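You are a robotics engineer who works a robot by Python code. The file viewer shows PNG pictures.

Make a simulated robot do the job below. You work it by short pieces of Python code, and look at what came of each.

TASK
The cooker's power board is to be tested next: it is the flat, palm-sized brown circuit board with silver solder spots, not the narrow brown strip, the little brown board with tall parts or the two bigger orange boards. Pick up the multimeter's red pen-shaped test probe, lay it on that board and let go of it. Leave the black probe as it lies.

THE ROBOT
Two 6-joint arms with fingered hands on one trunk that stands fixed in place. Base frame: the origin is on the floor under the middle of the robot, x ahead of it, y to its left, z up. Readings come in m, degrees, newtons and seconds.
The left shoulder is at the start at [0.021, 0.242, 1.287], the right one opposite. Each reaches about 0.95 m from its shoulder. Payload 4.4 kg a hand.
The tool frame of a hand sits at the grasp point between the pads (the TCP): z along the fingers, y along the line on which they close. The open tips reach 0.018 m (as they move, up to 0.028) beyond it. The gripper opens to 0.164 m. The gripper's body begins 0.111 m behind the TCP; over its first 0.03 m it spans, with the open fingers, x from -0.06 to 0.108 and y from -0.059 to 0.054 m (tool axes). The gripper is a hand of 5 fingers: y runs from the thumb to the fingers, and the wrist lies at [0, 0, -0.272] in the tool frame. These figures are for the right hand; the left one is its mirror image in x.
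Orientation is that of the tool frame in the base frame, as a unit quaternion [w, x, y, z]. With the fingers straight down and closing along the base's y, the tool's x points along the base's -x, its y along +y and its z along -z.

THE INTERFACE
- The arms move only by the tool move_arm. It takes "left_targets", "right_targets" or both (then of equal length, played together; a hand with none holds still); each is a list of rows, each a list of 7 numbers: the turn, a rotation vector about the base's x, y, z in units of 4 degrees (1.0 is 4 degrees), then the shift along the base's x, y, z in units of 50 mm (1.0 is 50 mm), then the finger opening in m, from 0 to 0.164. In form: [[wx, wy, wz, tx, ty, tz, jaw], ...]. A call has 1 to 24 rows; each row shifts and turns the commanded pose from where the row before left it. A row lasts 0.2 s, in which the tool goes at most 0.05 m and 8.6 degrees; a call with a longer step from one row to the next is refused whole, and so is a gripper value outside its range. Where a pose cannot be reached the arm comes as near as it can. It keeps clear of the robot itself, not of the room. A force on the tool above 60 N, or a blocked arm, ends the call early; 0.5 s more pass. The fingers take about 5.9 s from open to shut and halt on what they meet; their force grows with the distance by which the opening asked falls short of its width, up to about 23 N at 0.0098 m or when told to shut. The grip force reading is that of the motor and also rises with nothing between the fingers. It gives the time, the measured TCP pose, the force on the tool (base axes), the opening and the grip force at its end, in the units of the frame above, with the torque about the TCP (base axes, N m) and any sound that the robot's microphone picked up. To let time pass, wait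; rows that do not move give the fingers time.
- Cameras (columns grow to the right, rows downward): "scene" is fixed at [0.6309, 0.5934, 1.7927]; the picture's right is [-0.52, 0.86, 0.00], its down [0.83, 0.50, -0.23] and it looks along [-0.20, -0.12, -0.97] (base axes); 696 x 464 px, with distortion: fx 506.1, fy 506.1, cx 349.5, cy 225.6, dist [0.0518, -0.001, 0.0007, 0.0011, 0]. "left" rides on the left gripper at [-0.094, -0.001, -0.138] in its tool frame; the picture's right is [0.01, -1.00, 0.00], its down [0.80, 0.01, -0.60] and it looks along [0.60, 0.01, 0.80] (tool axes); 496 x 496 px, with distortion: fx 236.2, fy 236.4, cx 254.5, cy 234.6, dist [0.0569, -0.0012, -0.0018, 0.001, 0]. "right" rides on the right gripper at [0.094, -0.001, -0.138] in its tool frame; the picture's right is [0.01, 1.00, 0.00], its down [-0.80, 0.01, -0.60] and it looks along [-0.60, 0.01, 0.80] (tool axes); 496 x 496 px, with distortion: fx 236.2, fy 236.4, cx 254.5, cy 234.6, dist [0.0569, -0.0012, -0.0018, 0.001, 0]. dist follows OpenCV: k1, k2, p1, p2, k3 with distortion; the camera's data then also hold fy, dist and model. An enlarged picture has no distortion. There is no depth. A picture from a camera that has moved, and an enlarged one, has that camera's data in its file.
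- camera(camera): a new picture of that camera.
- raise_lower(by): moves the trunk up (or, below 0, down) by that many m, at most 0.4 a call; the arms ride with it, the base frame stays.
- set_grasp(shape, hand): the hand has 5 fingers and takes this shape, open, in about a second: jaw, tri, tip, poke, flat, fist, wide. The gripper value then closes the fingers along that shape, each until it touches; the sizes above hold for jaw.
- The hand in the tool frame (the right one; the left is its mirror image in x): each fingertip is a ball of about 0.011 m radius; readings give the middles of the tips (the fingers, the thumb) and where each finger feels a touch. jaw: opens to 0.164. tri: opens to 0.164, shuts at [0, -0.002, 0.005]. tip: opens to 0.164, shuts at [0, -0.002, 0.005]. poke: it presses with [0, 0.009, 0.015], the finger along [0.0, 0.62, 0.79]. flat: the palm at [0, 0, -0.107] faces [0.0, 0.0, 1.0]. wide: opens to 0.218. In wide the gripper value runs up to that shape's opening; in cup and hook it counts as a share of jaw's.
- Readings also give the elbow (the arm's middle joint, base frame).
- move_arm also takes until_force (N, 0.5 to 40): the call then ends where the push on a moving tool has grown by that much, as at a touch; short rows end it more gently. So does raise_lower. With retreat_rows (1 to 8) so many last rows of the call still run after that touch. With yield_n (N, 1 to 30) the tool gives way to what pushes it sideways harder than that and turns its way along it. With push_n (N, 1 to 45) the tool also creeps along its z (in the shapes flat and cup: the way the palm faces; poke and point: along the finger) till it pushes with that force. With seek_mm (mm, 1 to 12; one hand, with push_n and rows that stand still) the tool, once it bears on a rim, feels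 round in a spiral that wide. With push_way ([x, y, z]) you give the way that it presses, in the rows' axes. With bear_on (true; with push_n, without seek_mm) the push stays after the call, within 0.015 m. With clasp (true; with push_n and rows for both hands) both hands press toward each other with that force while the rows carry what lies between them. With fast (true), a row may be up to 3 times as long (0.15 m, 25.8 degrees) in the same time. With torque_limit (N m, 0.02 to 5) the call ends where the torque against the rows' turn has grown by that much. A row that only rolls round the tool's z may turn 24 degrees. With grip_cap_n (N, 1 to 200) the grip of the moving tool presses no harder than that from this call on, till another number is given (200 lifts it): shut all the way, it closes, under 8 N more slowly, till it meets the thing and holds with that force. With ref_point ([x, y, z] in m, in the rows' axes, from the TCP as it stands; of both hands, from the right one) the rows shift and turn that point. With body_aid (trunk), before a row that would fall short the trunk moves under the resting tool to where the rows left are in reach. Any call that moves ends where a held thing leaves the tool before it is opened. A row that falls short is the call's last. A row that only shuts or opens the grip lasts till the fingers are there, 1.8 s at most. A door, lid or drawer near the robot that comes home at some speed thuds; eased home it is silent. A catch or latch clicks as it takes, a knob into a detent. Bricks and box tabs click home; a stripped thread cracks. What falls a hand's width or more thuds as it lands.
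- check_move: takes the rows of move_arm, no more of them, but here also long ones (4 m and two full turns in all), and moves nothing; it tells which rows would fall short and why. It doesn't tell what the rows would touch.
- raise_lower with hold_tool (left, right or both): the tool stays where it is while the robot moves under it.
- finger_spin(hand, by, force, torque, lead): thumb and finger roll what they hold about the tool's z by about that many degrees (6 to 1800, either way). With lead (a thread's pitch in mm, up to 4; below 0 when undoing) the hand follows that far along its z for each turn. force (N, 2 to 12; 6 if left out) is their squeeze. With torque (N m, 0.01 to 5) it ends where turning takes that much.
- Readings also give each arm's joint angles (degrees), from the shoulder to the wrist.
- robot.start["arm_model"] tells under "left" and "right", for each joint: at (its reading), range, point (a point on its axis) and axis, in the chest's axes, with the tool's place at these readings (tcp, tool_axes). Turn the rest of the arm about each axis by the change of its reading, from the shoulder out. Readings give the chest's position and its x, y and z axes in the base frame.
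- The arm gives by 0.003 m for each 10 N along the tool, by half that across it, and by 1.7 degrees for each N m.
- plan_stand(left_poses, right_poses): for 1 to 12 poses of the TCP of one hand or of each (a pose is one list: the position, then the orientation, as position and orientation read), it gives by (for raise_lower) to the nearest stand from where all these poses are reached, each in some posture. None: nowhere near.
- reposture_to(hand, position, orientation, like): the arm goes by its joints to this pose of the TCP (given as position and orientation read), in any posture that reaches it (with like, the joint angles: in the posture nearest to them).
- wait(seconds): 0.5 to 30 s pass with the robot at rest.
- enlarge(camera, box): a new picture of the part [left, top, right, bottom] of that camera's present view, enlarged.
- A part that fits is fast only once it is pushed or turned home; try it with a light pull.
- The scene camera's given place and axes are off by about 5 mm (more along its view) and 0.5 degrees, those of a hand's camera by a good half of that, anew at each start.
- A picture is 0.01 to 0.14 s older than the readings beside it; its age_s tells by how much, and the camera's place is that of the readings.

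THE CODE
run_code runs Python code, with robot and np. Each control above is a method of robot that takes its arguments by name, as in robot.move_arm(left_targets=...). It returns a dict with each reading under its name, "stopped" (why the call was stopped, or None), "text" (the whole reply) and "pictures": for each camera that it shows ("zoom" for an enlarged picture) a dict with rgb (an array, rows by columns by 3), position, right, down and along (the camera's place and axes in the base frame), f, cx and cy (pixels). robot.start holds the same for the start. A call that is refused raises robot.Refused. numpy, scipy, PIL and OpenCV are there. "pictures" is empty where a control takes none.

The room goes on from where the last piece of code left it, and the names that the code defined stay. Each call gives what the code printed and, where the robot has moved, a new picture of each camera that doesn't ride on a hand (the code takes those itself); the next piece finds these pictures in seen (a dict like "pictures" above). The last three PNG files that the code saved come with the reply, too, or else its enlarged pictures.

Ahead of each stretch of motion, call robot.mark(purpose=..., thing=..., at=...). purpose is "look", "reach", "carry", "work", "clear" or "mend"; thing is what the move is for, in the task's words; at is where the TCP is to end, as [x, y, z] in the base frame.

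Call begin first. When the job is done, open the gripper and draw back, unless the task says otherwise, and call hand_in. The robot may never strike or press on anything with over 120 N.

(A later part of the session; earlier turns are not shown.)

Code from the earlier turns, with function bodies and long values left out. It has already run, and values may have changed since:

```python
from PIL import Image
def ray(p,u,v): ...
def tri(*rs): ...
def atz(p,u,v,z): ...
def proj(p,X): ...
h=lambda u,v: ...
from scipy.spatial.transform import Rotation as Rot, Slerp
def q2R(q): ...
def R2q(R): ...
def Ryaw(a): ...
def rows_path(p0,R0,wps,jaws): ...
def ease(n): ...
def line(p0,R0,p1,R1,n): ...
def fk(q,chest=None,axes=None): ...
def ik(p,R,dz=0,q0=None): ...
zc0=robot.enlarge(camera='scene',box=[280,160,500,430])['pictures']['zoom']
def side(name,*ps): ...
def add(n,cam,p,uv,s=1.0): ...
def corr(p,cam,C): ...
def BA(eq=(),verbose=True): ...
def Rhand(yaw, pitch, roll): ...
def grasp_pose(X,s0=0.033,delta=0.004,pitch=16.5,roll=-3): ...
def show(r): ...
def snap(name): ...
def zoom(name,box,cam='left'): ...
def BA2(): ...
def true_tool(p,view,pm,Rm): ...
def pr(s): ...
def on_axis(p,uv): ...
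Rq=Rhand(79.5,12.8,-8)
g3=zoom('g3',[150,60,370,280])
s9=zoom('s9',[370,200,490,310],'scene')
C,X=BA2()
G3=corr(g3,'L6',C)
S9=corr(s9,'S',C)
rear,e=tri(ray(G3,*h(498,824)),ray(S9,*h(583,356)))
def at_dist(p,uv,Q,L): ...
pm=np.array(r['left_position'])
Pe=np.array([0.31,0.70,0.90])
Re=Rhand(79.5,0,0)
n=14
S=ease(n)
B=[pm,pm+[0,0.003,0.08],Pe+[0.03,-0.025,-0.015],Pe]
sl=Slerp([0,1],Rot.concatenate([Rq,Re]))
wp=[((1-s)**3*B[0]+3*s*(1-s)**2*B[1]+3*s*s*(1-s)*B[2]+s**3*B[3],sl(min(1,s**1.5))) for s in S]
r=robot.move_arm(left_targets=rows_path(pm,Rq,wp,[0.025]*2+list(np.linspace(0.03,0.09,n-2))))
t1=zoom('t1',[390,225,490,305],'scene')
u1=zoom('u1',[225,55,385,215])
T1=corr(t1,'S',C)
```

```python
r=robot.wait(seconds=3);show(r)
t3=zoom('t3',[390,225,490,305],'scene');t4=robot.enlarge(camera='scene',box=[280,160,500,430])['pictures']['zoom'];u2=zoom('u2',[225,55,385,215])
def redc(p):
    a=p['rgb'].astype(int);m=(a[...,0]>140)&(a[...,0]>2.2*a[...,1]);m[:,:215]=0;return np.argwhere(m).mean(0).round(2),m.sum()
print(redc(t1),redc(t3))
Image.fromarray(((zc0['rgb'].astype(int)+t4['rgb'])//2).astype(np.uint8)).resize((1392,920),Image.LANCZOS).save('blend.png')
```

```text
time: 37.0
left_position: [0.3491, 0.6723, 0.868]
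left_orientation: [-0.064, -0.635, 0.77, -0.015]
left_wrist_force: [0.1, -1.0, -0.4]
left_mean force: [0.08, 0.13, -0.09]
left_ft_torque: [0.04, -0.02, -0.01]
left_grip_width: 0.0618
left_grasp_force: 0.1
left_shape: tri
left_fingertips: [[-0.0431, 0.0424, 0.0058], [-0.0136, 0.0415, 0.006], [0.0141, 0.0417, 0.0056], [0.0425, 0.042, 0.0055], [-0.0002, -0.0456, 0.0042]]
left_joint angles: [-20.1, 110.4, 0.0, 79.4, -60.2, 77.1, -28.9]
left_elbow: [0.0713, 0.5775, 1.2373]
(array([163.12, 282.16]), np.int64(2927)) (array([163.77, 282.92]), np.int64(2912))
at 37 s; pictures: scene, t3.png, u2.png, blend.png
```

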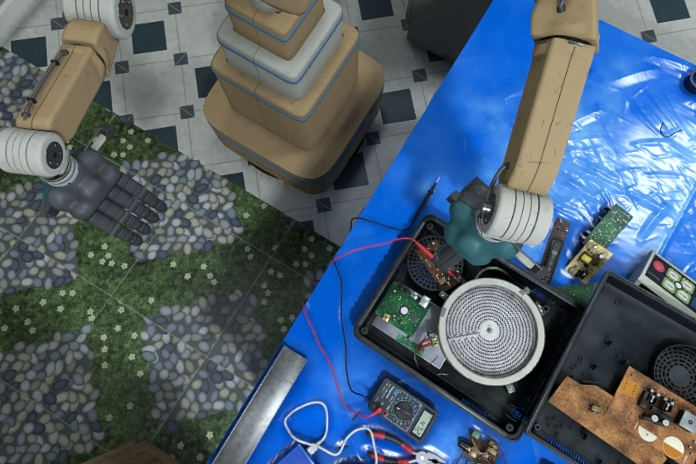

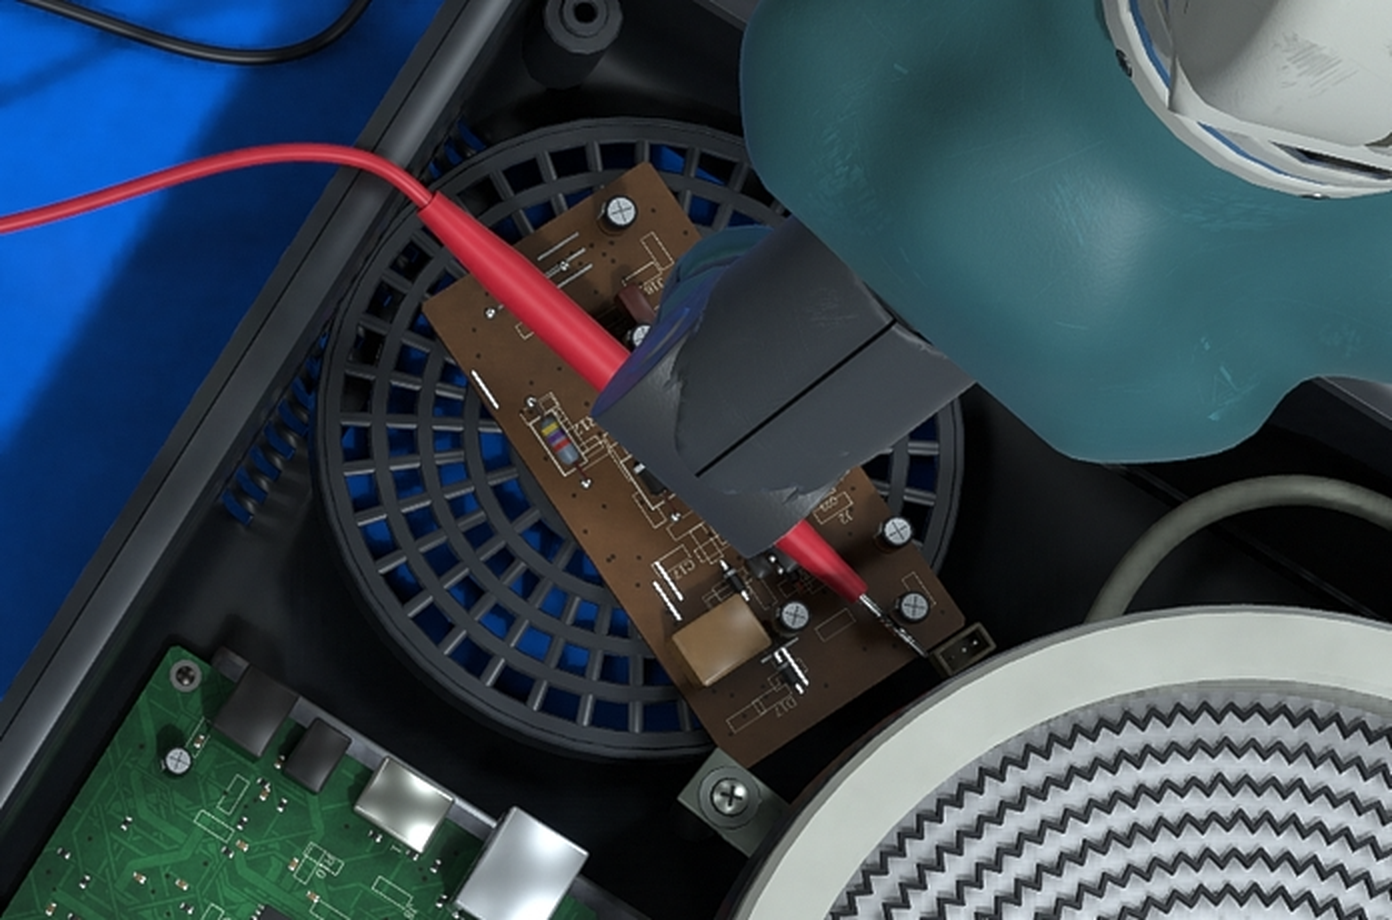

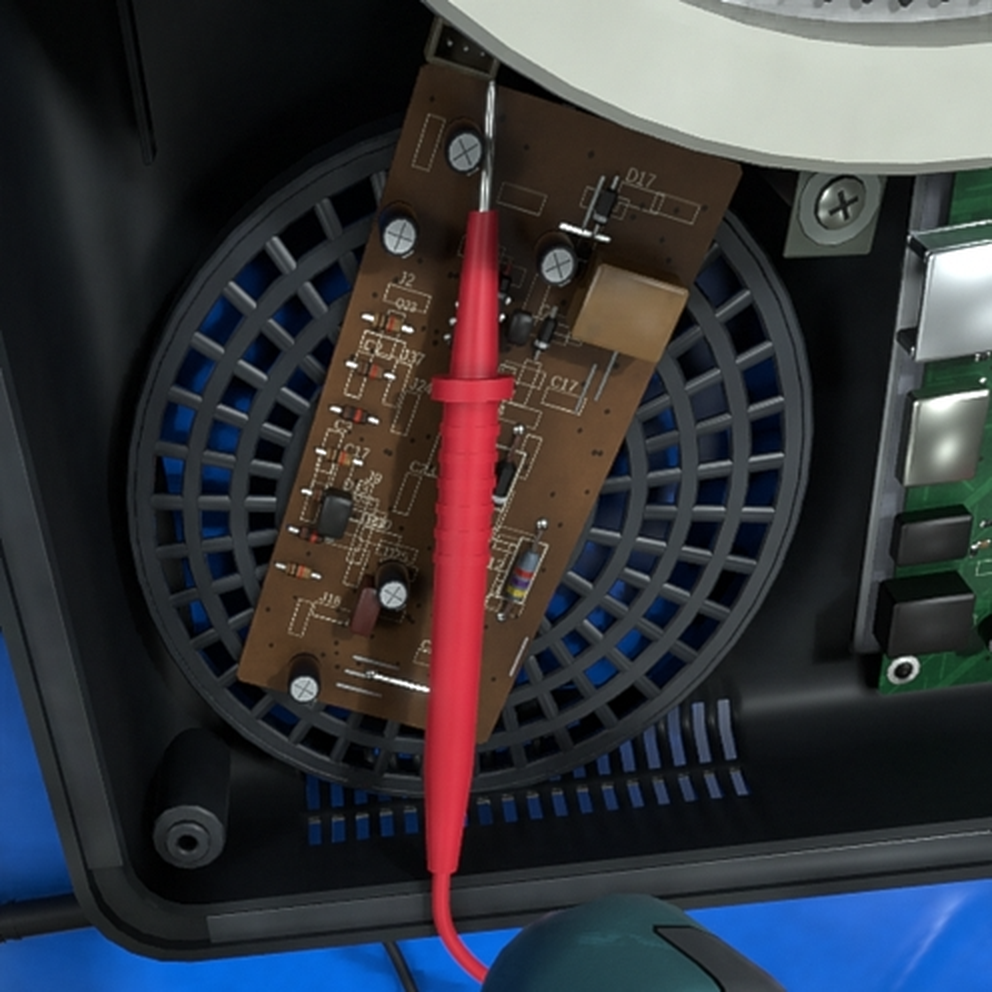

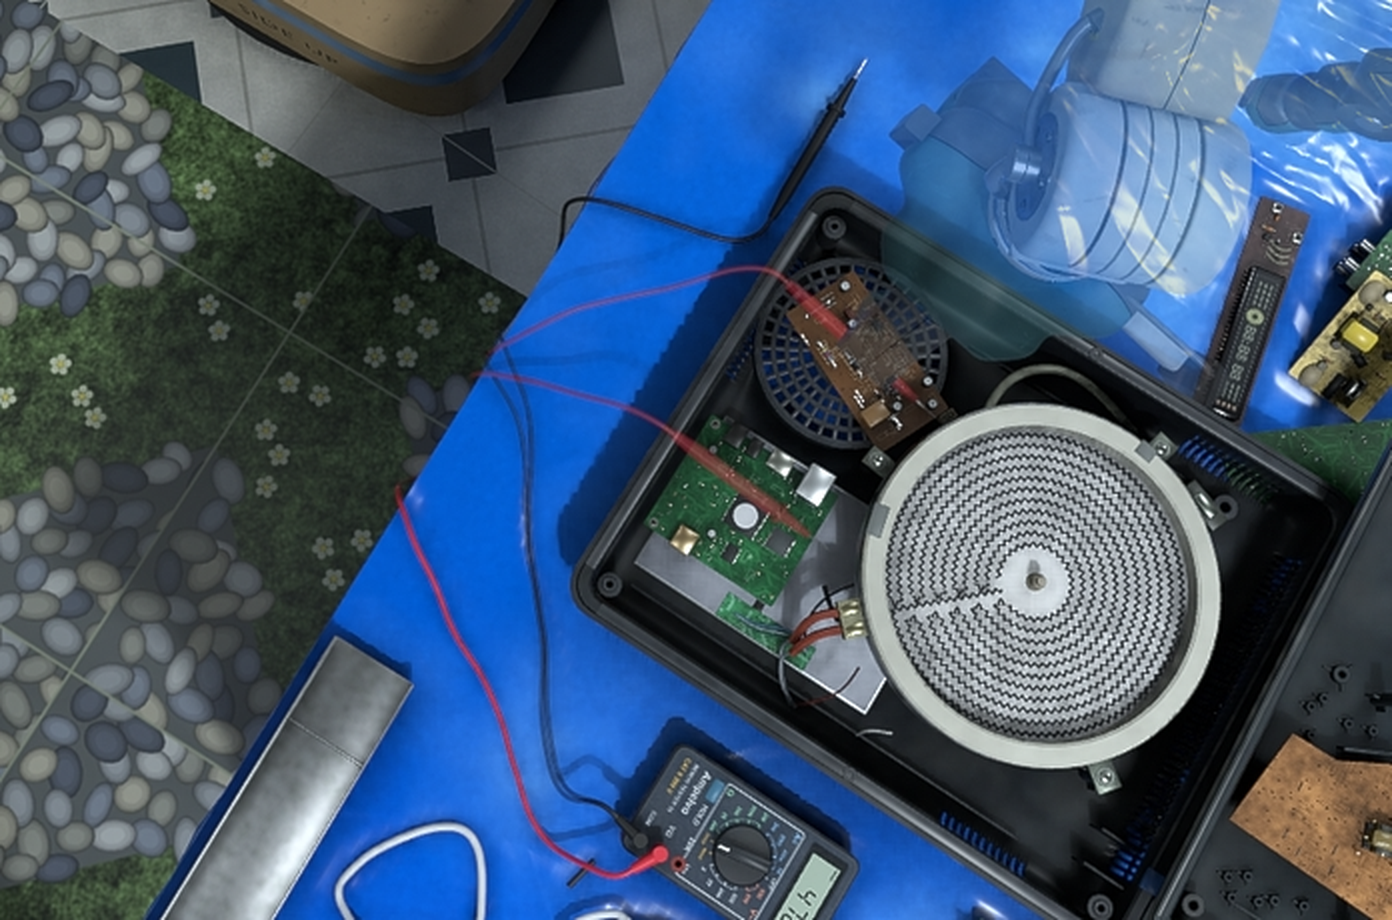

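Request:
hand_in()

```text
Handed in.
```

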